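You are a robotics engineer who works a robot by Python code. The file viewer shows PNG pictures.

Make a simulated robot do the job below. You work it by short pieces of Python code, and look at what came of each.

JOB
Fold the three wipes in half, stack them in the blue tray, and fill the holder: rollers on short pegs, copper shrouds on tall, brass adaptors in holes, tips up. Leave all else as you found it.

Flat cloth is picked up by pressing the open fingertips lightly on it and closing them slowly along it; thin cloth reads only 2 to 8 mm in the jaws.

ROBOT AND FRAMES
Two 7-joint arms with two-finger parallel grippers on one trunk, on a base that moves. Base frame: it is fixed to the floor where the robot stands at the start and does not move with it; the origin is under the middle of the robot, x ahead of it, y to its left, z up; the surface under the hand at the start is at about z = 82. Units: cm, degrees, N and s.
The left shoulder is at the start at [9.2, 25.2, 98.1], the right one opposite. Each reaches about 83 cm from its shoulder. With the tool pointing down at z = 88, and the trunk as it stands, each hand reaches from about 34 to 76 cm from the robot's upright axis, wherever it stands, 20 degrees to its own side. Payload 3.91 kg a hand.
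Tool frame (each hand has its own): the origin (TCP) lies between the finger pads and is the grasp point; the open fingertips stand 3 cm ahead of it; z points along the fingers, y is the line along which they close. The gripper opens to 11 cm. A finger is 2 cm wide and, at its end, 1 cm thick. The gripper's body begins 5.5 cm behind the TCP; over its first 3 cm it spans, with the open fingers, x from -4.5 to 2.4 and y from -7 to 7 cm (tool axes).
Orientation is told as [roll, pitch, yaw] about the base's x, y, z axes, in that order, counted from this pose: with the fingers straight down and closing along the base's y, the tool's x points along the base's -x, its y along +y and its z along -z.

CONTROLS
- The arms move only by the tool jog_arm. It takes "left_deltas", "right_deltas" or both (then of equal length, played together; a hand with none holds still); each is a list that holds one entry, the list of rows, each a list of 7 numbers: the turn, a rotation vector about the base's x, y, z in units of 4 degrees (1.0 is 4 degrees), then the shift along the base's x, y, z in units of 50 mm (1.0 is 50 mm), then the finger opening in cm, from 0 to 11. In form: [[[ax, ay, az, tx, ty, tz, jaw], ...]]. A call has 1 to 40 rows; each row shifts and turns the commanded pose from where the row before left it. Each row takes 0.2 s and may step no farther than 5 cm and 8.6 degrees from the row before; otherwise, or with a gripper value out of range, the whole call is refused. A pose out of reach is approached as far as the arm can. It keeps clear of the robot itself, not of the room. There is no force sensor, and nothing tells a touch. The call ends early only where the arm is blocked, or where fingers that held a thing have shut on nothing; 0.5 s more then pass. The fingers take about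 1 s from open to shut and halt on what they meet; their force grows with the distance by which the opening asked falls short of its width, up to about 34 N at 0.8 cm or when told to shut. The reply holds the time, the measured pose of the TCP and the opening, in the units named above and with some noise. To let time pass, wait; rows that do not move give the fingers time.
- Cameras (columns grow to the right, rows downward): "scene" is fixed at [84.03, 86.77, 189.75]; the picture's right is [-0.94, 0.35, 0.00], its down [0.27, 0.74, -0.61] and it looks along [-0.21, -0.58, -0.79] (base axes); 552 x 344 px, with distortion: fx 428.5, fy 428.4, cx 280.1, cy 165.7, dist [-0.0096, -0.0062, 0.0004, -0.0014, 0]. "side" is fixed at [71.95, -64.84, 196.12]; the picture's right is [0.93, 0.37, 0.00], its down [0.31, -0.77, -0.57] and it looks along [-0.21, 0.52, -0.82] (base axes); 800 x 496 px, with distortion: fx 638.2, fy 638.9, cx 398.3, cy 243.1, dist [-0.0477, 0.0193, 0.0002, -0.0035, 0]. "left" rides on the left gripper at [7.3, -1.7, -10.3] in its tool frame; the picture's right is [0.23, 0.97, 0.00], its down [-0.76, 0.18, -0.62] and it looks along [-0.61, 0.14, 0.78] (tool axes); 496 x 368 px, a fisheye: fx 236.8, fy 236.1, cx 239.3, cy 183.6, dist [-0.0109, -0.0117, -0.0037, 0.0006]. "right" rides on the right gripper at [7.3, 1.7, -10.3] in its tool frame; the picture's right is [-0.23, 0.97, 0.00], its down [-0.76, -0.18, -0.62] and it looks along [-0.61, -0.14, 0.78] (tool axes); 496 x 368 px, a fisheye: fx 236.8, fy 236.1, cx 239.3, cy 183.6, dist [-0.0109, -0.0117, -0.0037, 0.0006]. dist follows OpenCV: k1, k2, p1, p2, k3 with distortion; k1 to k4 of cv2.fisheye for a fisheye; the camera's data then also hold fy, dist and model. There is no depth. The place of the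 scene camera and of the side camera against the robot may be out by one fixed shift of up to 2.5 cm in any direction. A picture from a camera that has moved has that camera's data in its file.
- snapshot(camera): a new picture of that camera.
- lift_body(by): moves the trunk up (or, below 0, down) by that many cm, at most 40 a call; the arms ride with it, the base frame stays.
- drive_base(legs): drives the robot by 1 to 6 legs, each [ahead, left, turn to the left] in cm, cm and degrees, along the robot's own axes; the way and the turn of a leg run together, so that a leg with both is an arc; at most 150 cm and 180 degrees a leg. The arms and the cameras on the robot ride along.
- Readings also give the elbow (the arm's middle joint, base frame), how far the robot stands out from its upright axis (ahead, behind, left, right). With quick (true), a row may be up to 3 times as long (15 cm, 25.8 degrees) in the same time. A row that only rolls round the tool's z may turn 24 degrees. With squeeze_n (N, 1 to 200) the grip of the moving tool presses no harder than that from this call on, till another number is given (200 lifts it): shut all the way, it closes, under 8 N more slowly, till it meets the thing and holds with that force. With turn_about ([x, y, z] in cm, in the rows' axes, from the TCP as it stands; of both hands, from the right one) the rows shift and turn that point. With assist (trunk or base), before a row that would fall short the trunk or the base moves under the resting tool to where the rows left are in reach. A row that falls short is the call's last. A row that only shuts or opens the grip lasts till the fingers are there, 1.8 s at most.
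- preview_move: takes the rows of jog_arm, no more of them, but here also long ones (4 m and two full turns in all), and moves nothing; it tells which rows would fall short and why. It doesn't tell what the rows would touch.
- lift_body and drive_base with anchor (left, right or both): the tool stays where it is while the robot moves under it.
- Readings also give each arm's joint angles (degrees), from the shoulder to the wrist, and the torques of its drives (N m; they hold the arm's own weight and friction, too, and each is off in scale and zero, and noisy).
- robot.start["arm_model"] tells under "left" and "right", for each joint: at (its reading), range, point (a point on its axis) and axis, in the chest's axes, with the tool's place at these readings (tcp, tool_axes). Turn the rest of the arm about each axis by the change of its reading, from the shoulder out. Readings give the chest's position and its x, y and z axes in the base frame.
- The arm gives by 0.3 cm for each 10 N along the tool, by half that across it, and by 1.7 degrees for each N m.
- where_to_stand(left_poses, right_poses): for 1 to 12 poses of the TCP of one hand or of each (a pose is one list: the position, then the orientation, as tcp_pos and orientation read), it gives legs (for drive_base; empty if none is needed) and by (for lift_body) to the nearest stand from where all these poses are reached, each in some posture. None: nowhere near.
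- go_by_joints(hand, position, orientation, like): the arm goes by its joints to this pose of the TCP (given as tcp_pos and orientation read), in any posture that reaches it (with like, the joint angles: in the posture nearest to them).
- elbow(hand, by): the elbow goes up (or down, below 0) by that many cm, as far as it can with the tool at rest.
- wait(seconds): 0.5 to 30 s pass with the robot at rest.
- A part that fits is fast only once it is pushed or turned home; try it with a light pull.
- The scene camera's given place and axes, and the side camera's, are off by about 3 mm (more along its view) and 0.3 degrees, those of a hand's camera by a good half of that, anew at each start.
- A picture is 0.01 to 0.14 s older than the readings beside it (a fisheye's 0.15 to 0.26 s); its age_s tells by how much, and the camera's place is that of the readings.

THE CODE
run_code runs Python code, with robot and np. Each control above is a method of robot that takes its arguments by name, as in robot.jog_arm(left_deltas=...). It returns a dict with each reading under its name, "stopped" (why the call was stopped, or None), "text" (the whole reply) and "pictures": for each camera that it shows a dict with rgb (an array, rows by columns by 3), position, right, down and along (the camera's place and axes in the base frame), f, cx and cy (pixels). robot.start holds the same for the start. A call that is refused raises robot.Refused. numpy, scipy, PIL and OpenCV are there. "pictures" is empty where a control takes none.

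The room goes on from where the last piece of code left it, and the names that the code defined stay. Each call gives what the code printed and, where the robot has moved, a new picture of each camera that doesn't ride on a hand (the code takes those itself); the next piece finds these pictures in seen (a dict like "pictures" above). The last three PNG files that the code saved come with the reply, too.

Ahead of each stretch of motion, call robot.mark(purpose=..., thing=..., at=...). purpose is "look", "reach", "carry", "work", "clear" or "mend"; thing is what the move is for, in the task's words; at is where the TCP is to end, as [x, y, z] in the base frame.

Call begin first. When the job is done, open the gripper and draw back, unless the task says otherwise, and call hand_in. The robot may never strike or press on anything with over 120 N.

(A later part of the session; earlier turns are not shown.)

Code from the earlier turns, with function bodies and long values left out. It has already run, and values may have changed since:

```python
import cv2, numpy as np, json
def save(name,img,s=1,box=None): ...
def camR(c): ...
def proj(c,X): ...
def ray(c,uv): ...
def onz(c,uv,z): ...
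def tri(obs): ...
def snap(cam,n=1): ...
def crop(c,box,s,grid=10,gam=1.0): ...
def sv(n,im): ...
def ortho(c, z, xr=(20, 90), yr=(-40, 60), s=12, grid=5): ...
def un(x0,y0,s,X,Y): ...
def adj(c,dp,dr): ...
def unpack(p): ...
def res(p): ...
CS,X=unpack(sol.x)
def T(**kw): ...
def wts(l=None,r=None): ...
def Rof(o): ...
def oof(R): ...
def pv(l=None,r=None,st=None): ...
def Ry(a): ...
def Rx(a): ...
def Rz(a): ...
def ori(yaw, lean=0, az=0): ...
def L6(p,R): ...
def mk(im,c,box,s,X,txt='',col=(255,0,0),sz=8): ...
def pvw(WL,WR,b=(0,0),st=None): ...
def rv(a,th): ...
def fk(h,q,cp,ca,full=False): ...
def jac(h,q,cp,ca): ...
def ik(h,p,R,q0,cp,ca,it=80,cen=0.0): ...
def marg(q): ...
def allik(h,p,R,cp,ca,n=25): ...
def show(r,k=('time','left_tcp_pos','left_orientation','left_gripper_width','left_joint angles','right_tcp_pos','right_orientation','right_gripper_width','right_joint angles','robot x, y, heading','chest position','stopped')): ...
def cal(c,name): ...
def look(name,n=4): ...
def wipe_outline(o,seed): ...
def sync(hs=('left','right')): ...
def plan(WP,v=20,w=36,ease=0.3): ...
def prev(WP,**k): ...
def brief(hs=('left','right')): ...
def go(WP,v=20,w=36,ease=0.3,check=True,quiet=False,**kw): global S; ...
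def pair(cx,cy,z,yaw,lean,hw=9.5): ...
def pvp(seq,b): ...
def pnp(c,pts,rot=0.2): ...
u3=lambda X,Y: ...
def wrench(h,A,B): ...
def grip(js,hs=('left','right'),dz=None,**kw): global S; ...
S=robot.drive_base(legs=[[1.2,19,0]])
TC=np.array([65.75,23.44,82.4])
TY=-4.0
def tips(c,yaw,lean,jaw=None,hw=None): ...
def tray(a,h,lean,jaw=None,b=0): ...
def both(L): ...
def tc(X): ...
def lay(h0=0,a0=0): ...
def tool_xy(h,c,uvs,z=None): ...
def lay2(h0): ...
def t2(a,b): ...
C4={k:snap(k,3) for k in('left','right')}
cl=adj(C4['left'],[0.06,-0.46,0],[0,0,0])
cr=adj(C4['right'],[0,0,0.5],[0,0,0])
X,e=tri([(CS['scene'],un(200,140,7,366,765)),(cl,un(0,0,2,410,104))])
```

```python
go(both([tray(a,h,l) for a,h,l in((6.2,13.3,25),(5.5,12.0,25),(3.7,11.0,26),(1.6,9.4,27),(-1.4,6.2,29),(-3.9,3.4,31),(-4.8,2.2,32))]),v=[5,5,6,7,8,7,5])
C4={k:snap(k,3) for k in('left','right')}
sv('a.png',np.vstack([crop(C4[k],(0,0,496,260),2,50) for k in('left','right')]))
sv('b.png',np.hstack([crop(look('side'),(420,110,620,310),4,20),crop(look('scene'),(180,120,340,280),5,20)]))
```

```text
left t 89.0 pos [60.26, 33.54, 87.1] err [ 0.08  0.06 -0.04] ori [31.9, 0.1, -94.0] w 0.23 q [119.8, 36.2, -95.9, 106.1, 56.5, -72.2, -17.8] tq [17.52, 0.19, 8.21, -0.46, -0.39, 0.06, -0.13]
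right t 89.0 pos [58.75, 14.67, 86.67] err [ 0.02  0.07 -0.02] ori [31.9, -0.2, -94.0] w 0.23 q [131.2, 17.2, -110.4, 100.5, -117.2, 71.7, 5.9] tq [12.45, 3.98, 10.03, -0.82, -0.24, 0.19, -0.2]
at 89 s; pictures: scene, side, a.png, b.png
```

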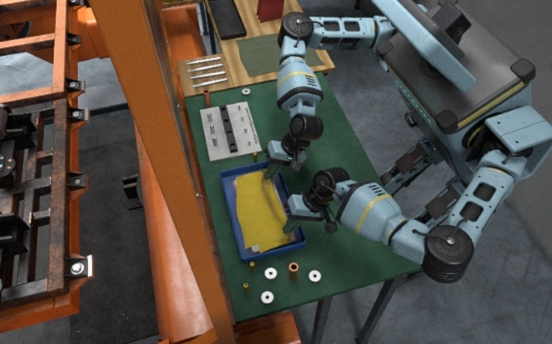

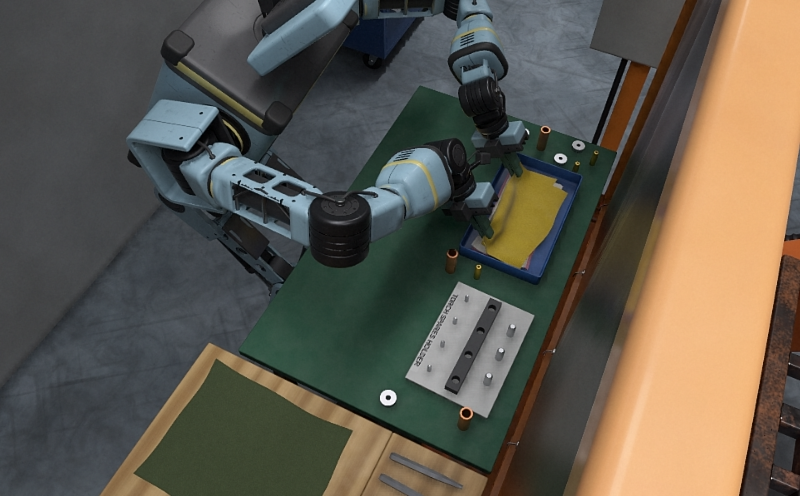

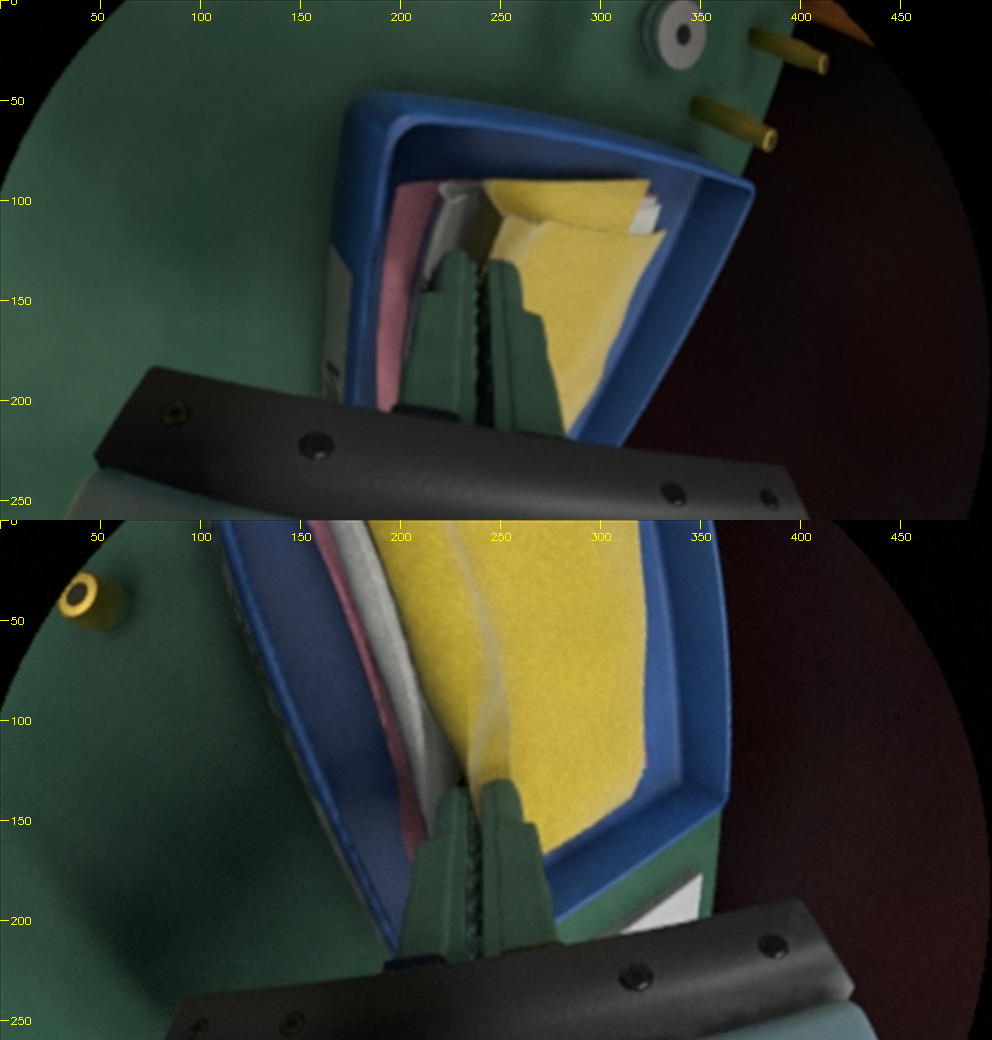

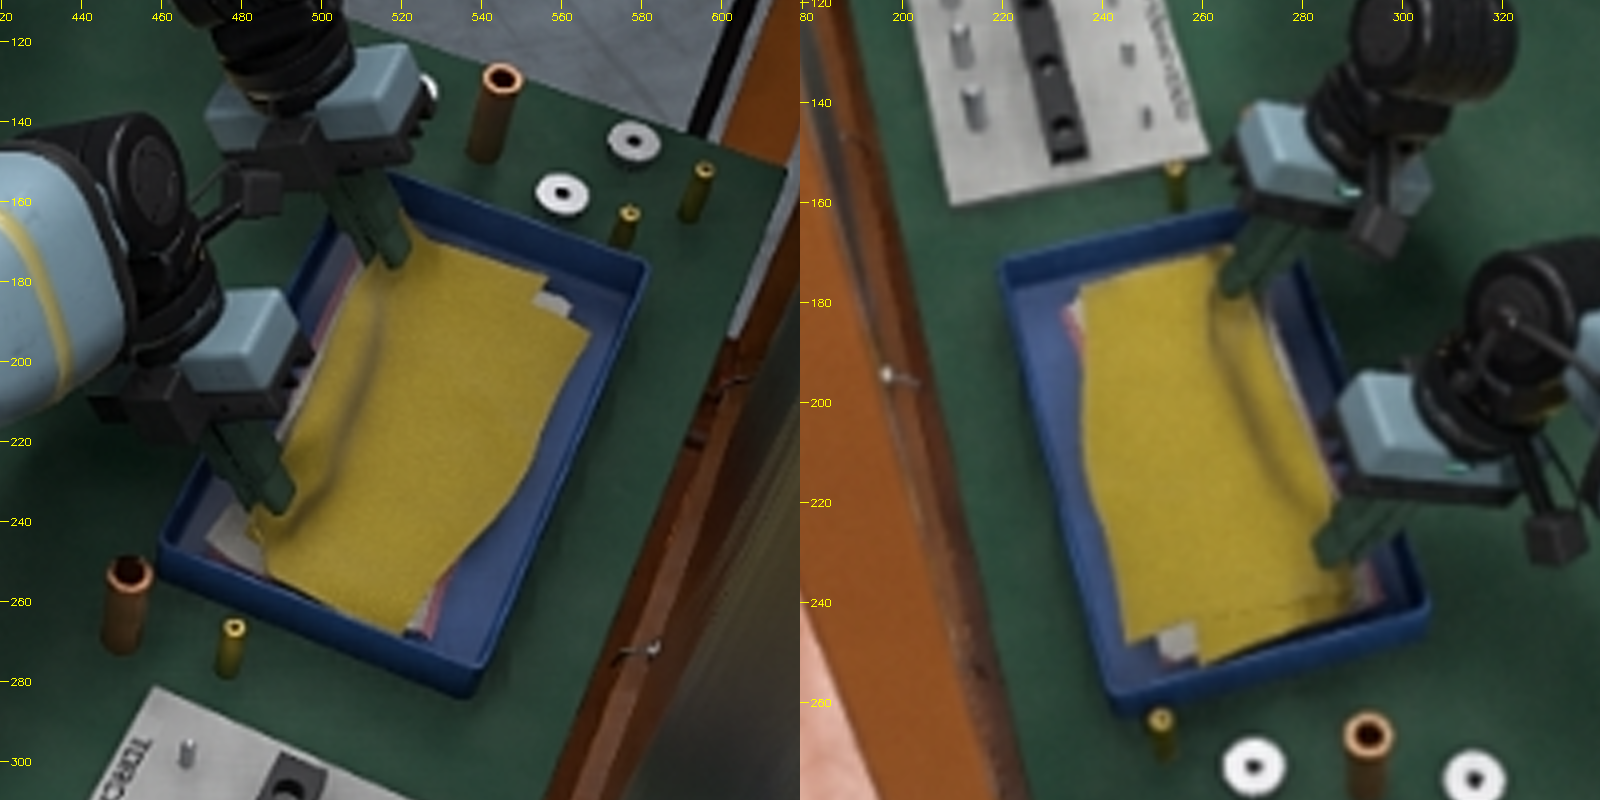

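```python
print('top L',t2((589,333),(1126,644)));print('low L',t2((549,276),(1201,665)));print('top R',t2((405,634),(1080,286)))
a=look('side',8);b=look('scene',8)
def orthoT(c,h,s=28):
    A=10-np.arange(20*s)/s;B=17-np.arange(34*s)/s;Bm,Am=np.meshgrid(B,A)
    pts=TC+np.stack([Am.ravel(),Bm.ravel(),np.full(Am.size,h)],1)@Rz(TY).T
    uv=proj(c,pts).astype(np.float32).reshape(Am.shape+(2,))
    im=cv2.remap(np.ascontiguousarray(c['rgb']),uv[...,0],uv[...,1],cv2.INTER_CUBIC); im=(255*(im/255.)**0.75).astype(np.uint8)
    for x in range(-8,10,2):
        cv2.putText(im,str(x),(2,int((10-x)*s)+4),0,0.4,(255,255,255),1)
        for y in range(-16,17,2): cv2.drawMarker(im,(int((17-y)*s),int((10-x)*s)),(255,0,0),cv2.MARKER_CROSS,4,1)
    for y in range(-16,17,2): cv2.putText(im,str(y),(int((17-y)*s)-8,12),0,0.4,(255,255,255),1)
    return im
sv('a.png',np.vstack([orthoT(a,1.0),orthoT(b,1.0)]))
sv('b.png',np.vstack([crop(snap('left',6),(180,70,360,190),6,20,0.8),crop(snap('right',6),(180,70,360,190),6,20,0.8)]))
```

```text
top L (array([ 7.12, 10.71,  0.31]), [array([0.3, 0.1]), array([ 0.3, -0.1])])
low L (array([ 3.69, 13.32,  0.78]), [array([-0.2, -0.1]), array([-0.1,  0. ])])
top R (array([  4.36, -13.2 ,   0.92]), [array([-0.5, -0.2]), array([-0.4,  0.1])])
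at 89 s; pictures: a.png, b.png
```

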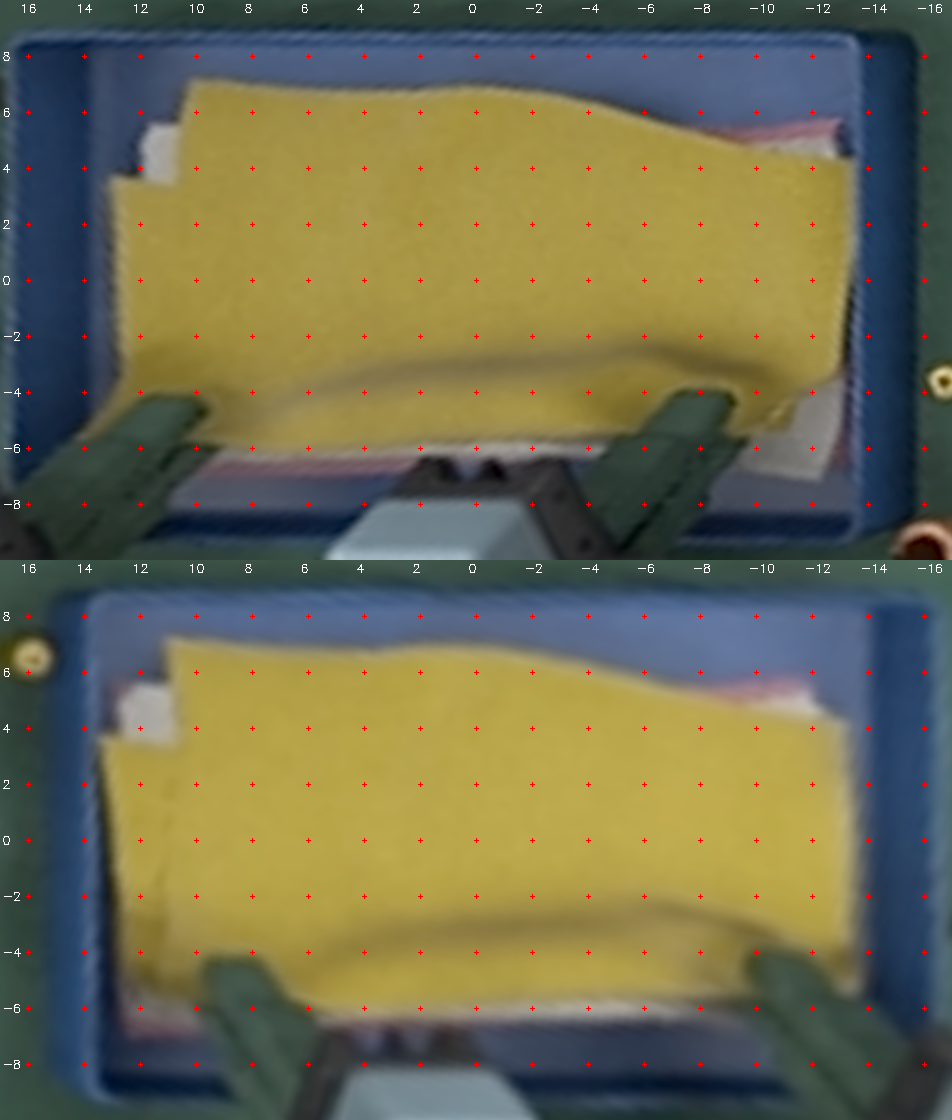

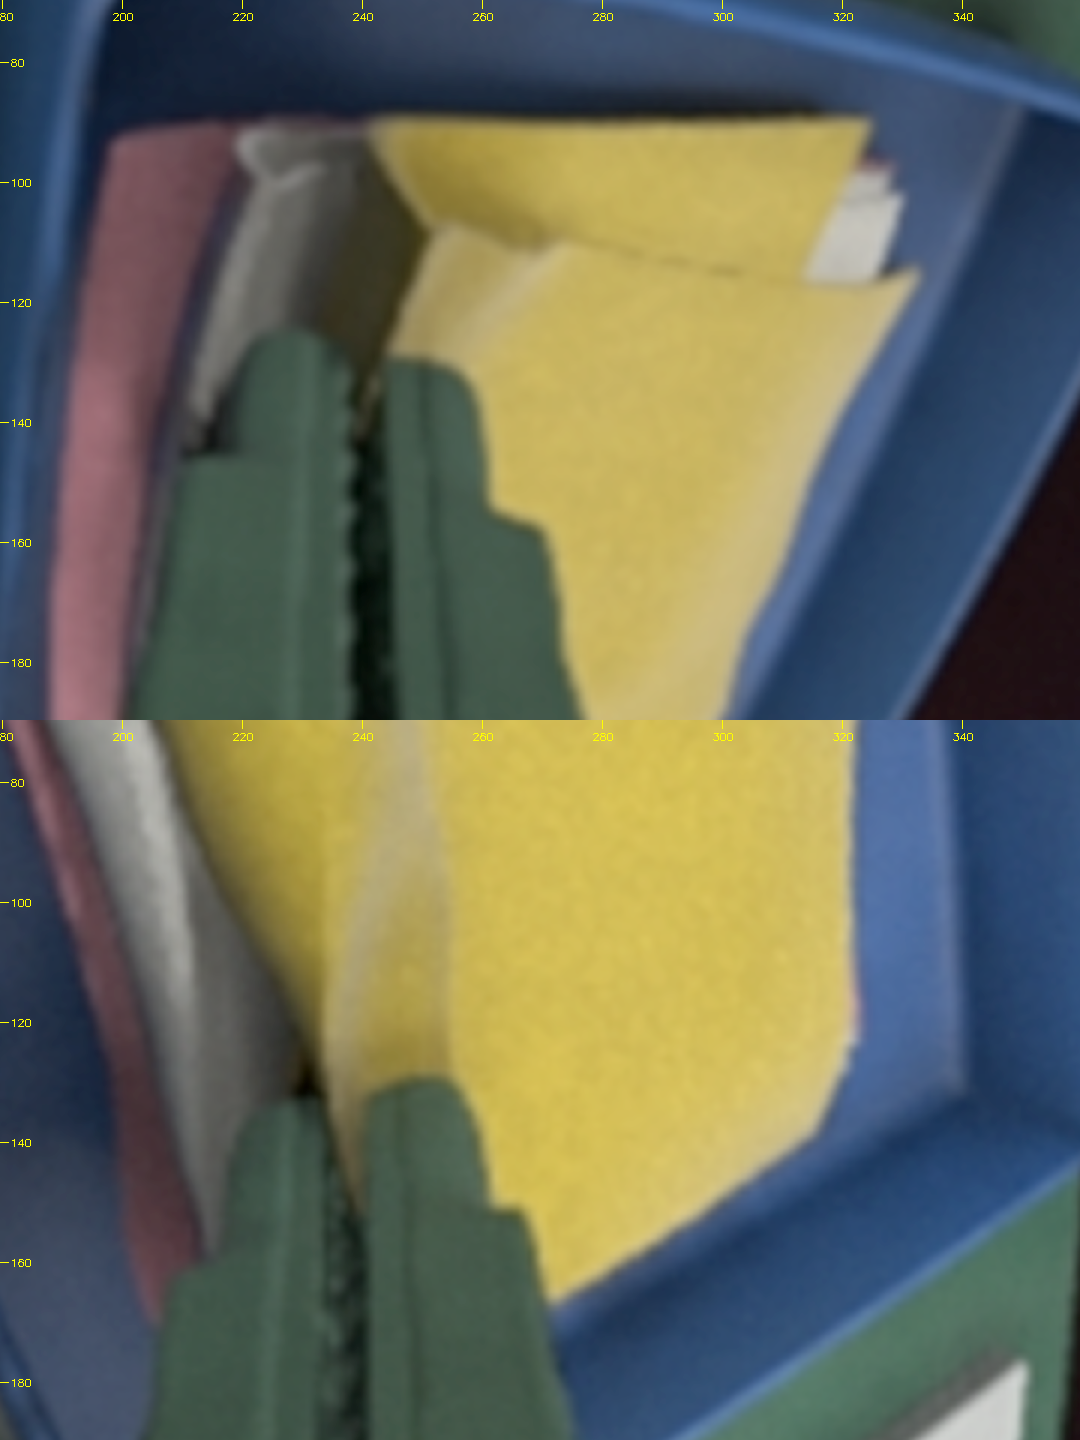

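```python
print('wall',onz(CS['scene'],[[478,166],[520,215]],0),onz(CS['side'],[[60,300],[100,275]],0))
def two(xl,yl,xr,yr,z,ll=0,lr=0): return (np.array([xl,yl,z]),ori(-4,ll,-4)),(np.array([xr,yr,z]),ori(-94,lr,-4))
for bx in (0,-6,-10):
  for ln in (0,12):
    seq=[two(55,25,52,8,100),two(49,19,46,0,86),two(49,19,46,0,85),two(44+bx,19,42+bx,0,100,ln,ln),two(40+bx,19,38+bx,0,109,ln,ln),two(30,19,28,0,109,ln,ln),two(33,19,31,0,105,ln,ln),two(51,19,48,0,86)]
    print(bx,ln,pvw([s[0] for s in seq],[s[1] for s in seq],(bx,0),S))
```

```text
wall [[-71.88 -11.05   0.  ]
 [-72.58  23.34   0.  ]] [[-78.69  -8.01   0.  ]
 [-71.87   5.83   0.  ]]
0 0 left hand would fall short: row 6 (row 6: the arm would meet the robot's body; short by 1.3 cm and 0.0 degrees; the last pose is in reach with the trunk moved by 15.0 cm; with assist the robot looks for a place from which the rows are in reach)
right hand would fall short: row 7, 8 (row 7: the arm would meet the robot's body; short by 4.6 cm and 0.0 degrees; another posture of the arm reaches the last pose; with assist the robot looks for a place from which the rows are in reach)
0 12 left hand would fall short: row 6, 7, 8 (row 6: the arm would meet the robot's body; short by 4.7 cm and 0.0 degrees; the last pose is in reach with the trunk moved by 15.0 cm; with assist the robot looks for a place from which the rows are in reach)
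right hand would fall short: row 6, 7 (row 6: the arm would meet the robot's body; short by 2.8 cm and 0.0 degrees; another posture of the arm reaches the last pose; with assist the robot looks for a place from which the rows are in reach)
-6 0 every row is in reach
-6 12 every row is in reach
-10 0 every row is in reach
-10 12 every row is in reach
at 89 s; pictures: scene, side
```

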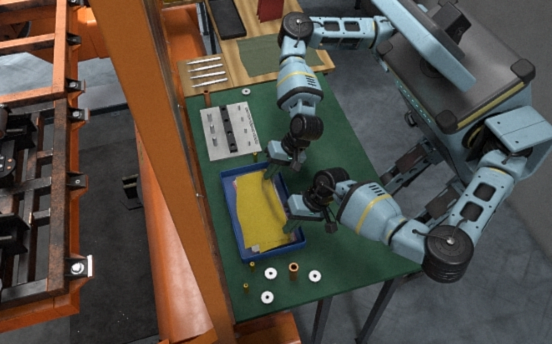

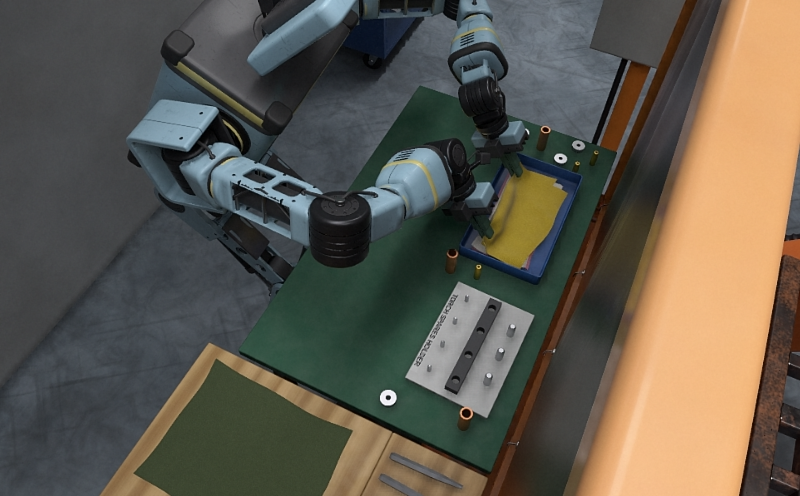

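```python
robot.mark(purpose='mend',thing='yellow wipe',at=[39.5,20.5,86.2])
ok=go(both([tray(-3.6,4,31),tray(-1.2,8,28),tray(0.8,12,25),tray(0.8,15.5,22),tray(-3,18.8,18),tips([55,22,101.5],-4,15),tips([50.7,14,100],-4,12),tips([50.3,11.2,96.5],-4,12)]),v=[6,9,10,10,12,14,14,10],ease=0.4)
sv('b.png',np.hstack([crop(look('side'),(380,110,620,310),3.5,20),crop(look('scene'),(200,100,392,260),700/160,20)]))
```

```text
left t 93.6 pos [50.52, 20.88, 99.32] err [ 0.04  0.05 -0.11] ori [12.3, -0.1, -93.9] w 0.23 q [134.0, 16.7, -87.3, 100.2, 91.0, -91.7, -10.8] tq [17.22, 1.3, 8.04, -1.62, -0.29, 0.13, -0.03]
right t 93.6 pos [49.07, 1.99, 98.92] err [ 0.04  0.04 -0.06] ori [12.3, 0.0, -94.0] w 0.23 q [142.8, 43.1, -97.6, 117.6, -84.9, 86.7, -11.8] tq [10.22, 2.58, 9.79, -1.87, 0.1, 0.08, -0.17]
at 94 s; pictures: scene, side, b.png
```

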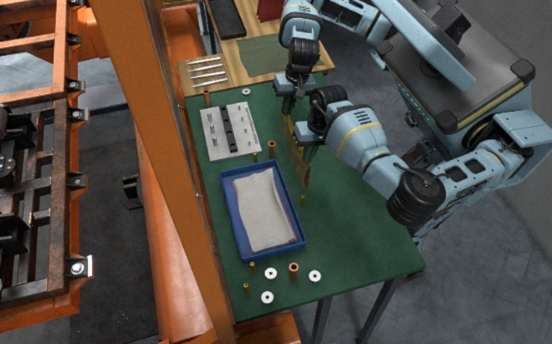

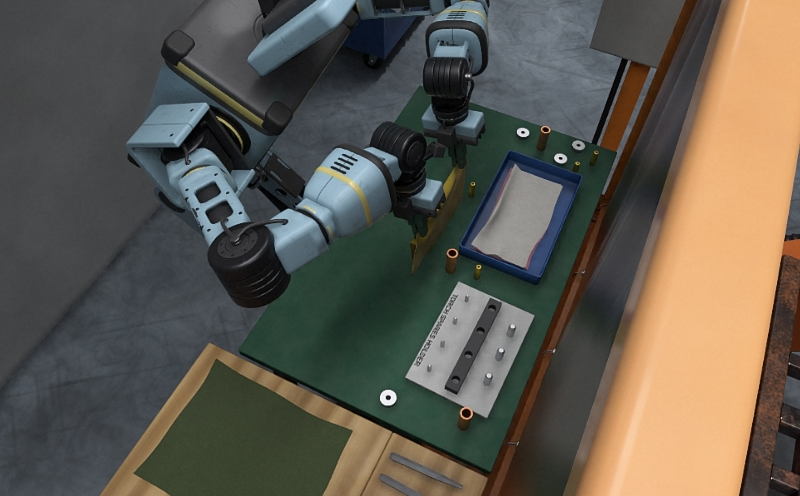

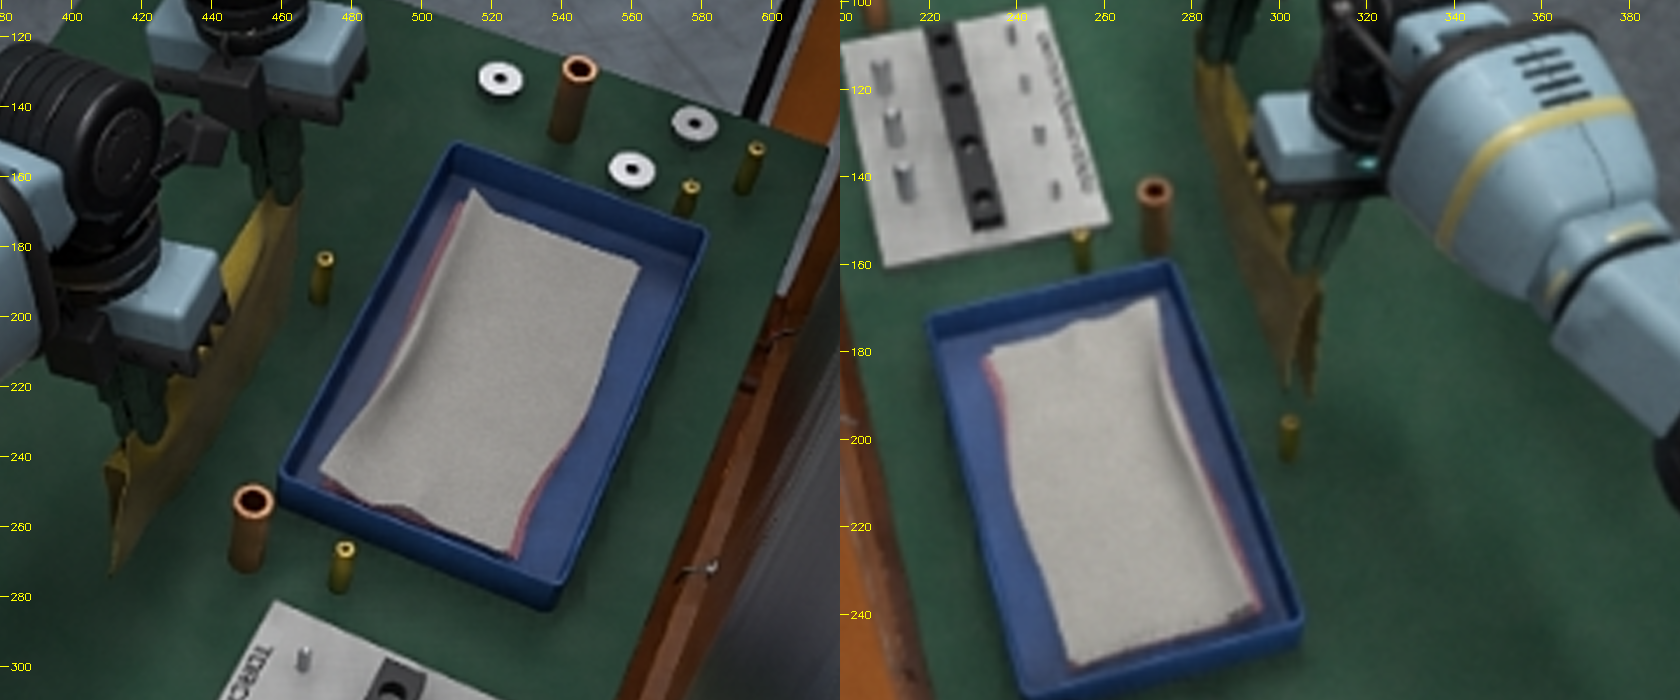

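```python
def tab(d,z,l,j=None): return tips(np.array([50.3,11.2,z])+Rz(-4)@np.array([d,0,0]),-4,l,j)
ok=go(both([tab(-0.2,94.5,12),tab(-0.9,93.2,12),tab(-2.7,92.2,13),tab(-4.8,90.6,14),tab(-7.8,87.4,16),tab(-10.3,84.6,18),tab(-11.3,83.1,19)]),v=[6,6,7,8,9,8,5],quiet=True)
if ok: ok=go(both([tab(-11.4,83.4,19,1.2),tab(-11.5,83.9,19,2.2),tab(-11.5,86.5,16,3),tab(-9,89,8,3.5)]),v=[1.5,1.5,7,10])
a=look('side',6);b=look('scene',6)
sv('a.png',np.vstack([ortho(a,82.3,(33,57),(-6,28),26,2),ortho(b,82.3,(33,57),(-6,28),26,2)]))
C4={k:snap(k,3) for k in('left','right')}
sv('b.png',np.vstack([crop(C4[k],(0,0,496,260),2,50) for k in('left','right')]))
```

```text
NOT RUN: right hand would fall short: row 13, 14 (row 13: joint 4 at its end (1 is at the shoulder); short by 0.6 cm and 0.0 degrees; the last pose is in reach with the trunk moved by 5.0 cm; with assist the robot looks for a place from which the rows are in reach)
at 94 s; pictures: scene, side, a.png, b.png
```

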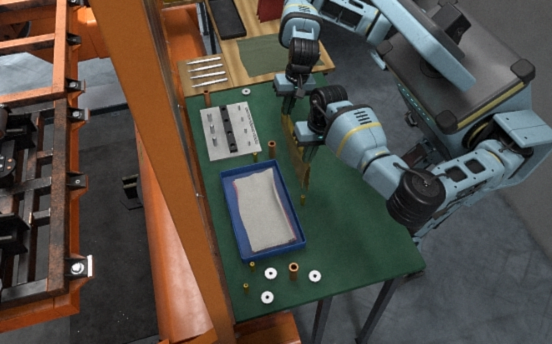

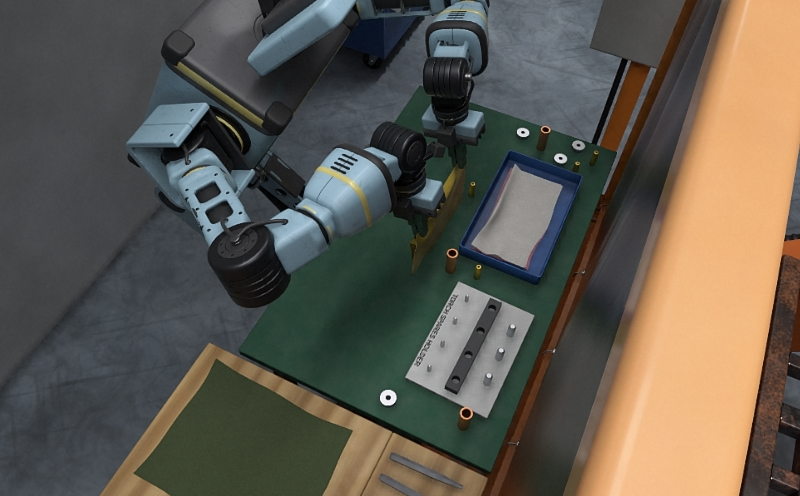

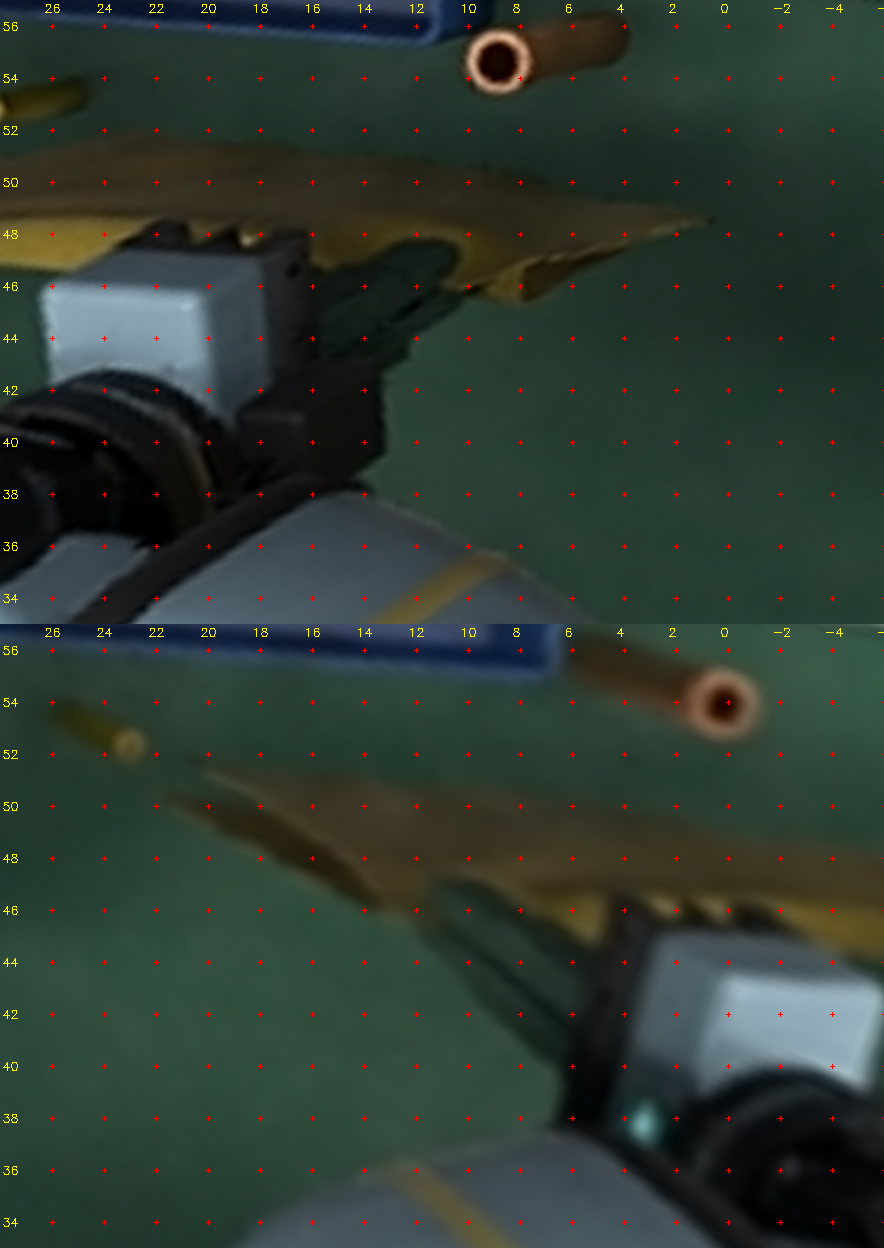

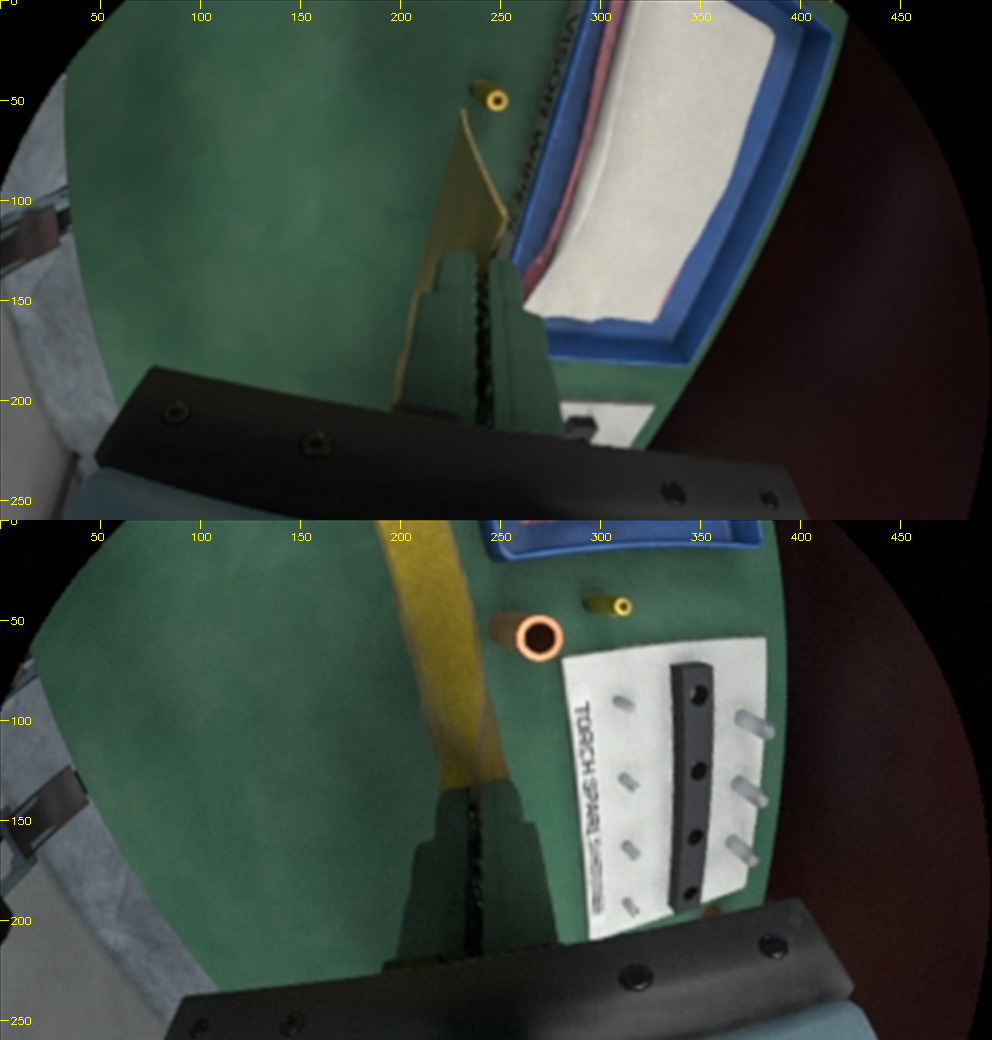

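```python
ok=go(both([tab(-0.2,94.5,12),tab(-0.9,93.2,12),tab(-2.7,92.2,12),tab(-4.8,90.6,12),tab(-7.8,87.4,12),tab(-10.2,84.6,12),tab(-11.1,83.1,12)]),v=[6,6,7,8,9,8,5],quiet=True)
if ok: ok=go(both([tab(-11.2,83.4,12,1.2),tab(-11.3,83.9,12,2.2),tab(-11.3,86.5,10,3),tab(-9,89,5,3.5)]),v=[1.5,1.5,7,10])
a=look('side',6);b=look('scene',6)
sv('a.png',np.vstack([ortho(a,82.3,(33,57),(-6,28),26,2),ortho(b,82.3,(33,57),(-6,28),26,2)]))
C4={k:snap(k,3) for k in('left','right')}
sv('b.png',np.vstack([crop(C4[k],(0,0,496,260),3,50) for k in('left','right')]))
```

```text
left t 99.8 pos [41.94, 21.46, 91.92] err [ 0.08  0.02 -0.07] ori [5.1, 0.0, -94.0] w 3.52 q [127.8, 18.7, -90.6, 115.6, 91.0, -88.9, 2.3] tq [16.05, -0.05, 8.13, -1.2, -0.05, -0.08, -0.1]
right t 99.8 pos [40.39, 2.59, 91.52] err [-0.02  0.03 -0.02] ori [5.2, 0.3, -93.9] w 3.5 q [137.4, 45.7, -101.7, 132.9, -87.1, 82.1, 0.6] tq [9.03, 3.61, 9.17, -0.84, 0.13, 0.07, -0.2]
at 100 s; pictures: scene, side, a.png, b.png
```

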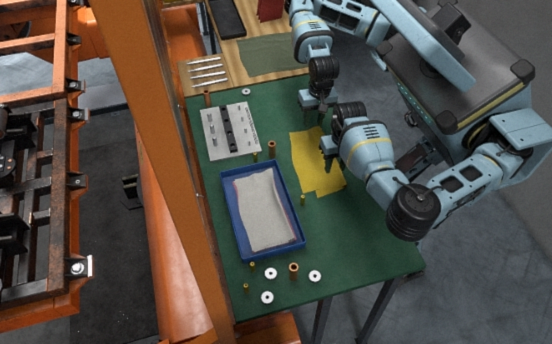

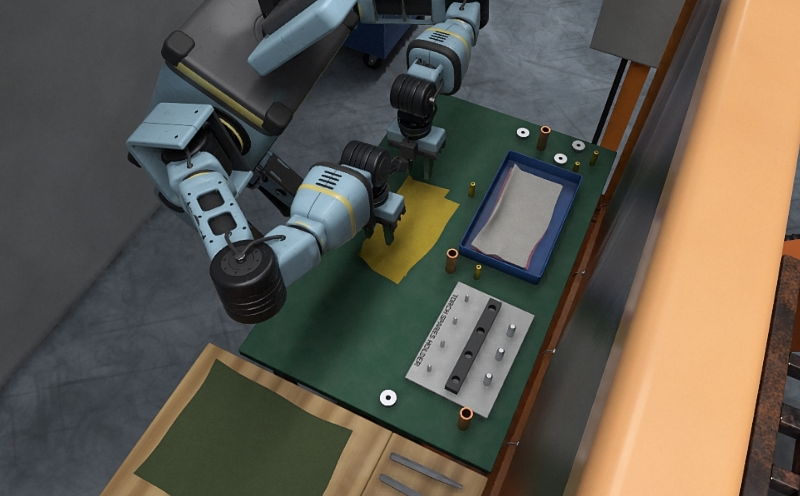

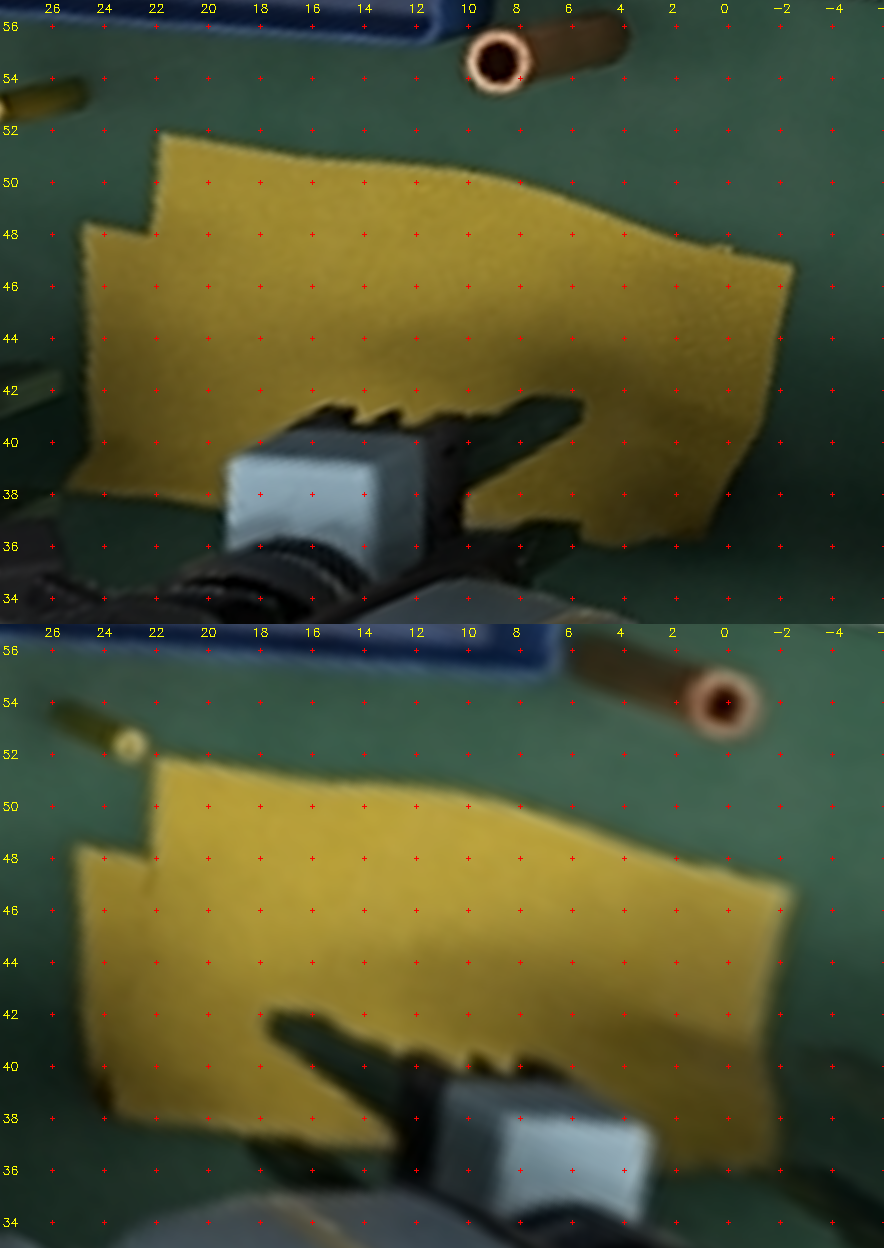

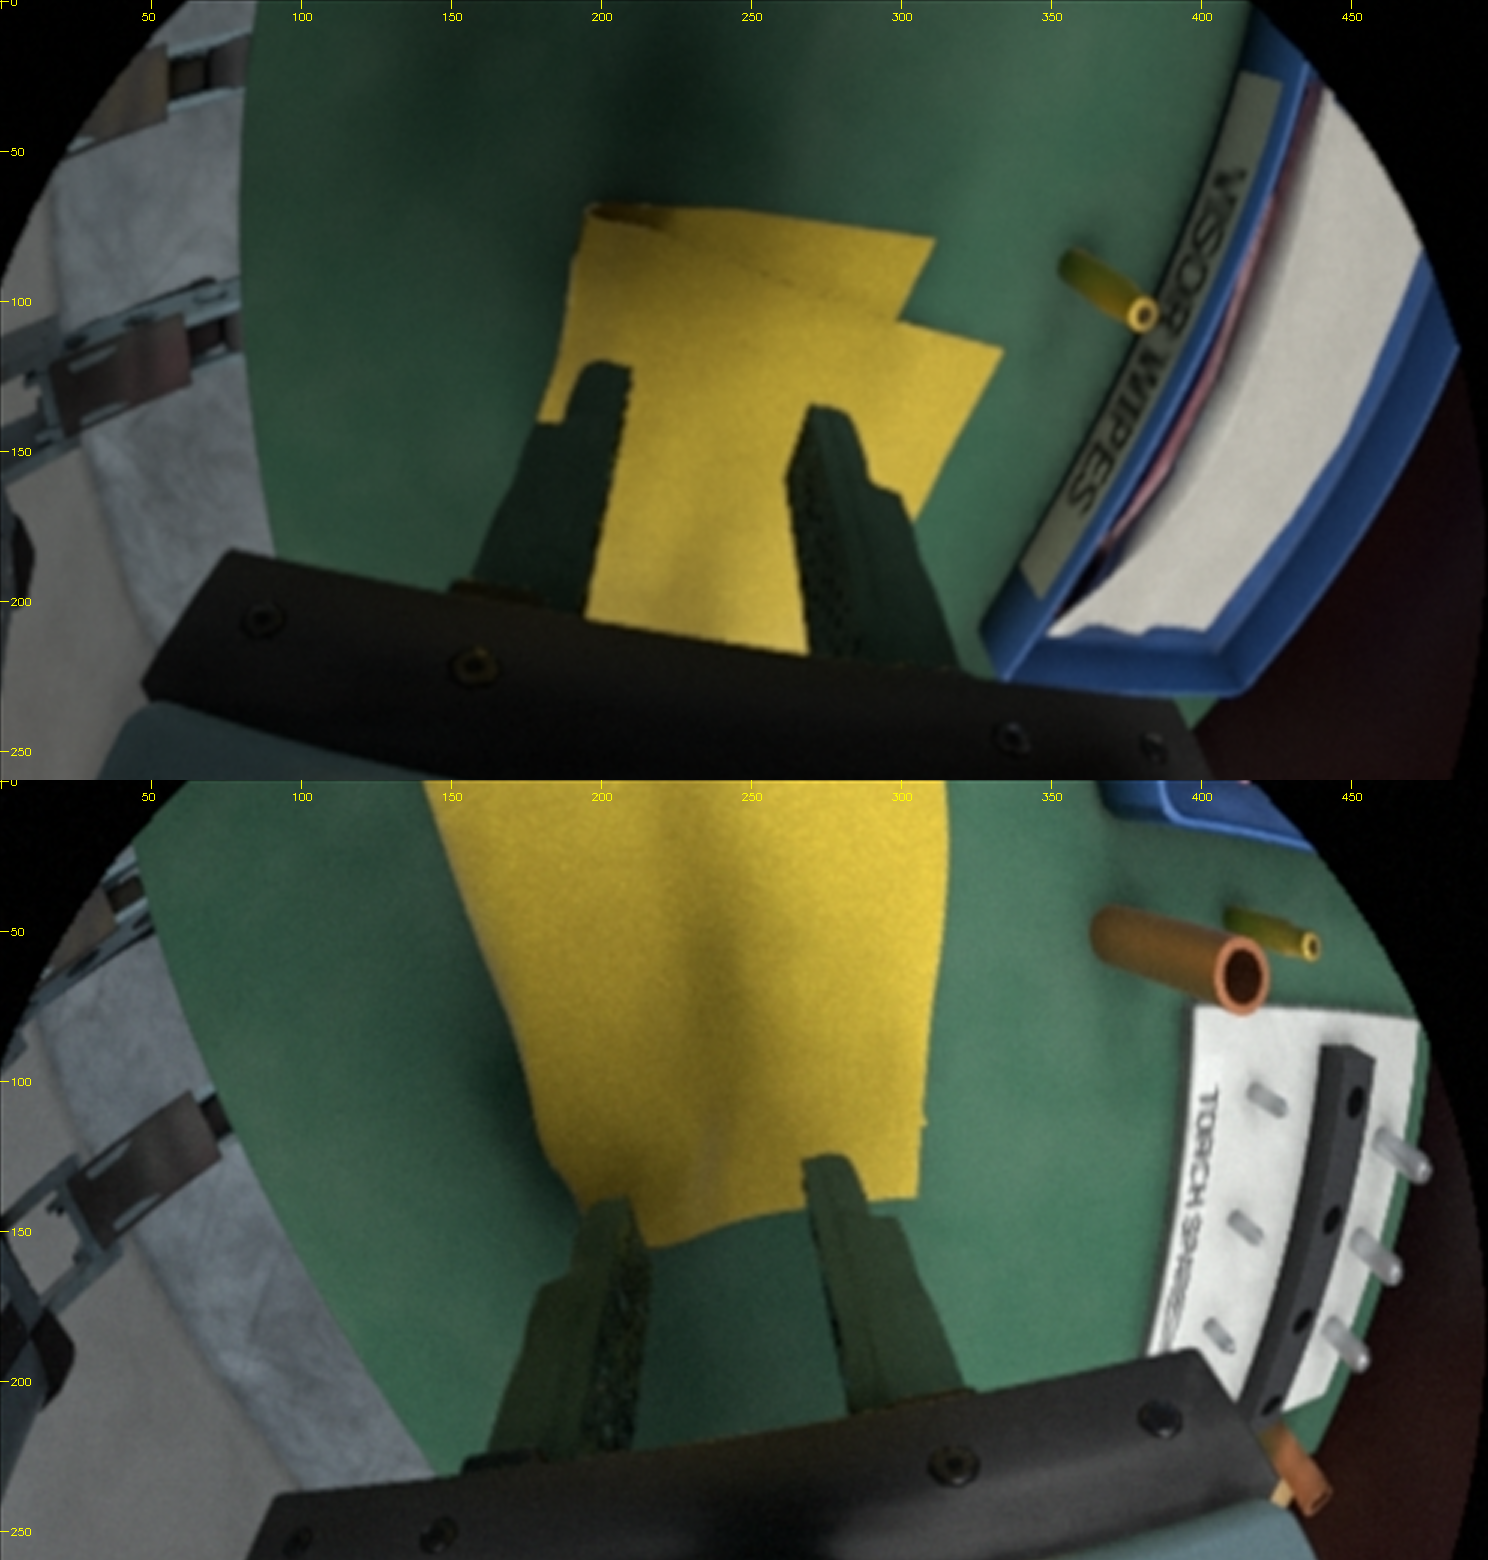

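```python
def eul(r,p,y): return Rof([r,p,y])
robot.mark(purpose='mend',thing='yellow wipe',at=[50.1,18.8,85.0])
Rl=eul(0.3,0,-7);Rr=eul(0,0,-92)
go({'left':[([48.5,19.4,90],eul(0.3,0,-25),4.1),([50.1,18.8,86.2],Rl,4.1)],'right':[([43.5,-1,89],Rr,3.1),([44.1,-1.7,85.8],Rr,3.1)]},v=[12,8],w=42)
C4={k:snap(k,4) for k in('left','right')}
sv('b.png',np.vstack([crop(C4[k],(100,20,400,240),4,20) for k in('left','right')]))
```

```text
left t 103.1 pos [50.19, 18.84, 86.13] err [ 0.09  0.04 -0.07] ori [0.2, 0.1, -6.9] w 4.12 q [122.4, 11.3, -96.0, 91.2, 91.1, -84.5, 72.3] tq [18.4, -0.11, 8.35, -0.61, 0.0, -0.03, -0.07]
right t 103.1 pos [44.17, -1.69, 85.73] err [ 0.07  0.01 -0.07] ori [0.0, 0.0, -92.0] w 3.2 q [129.5, 50.4, -105.5, 123.4, -90.6, 79.5, -15.2] tq [9.51, 2.96, 9.9, 0.64, 0.22, 0.1, -0.18]
at 103 s; pictures: scene, side, b.png
```

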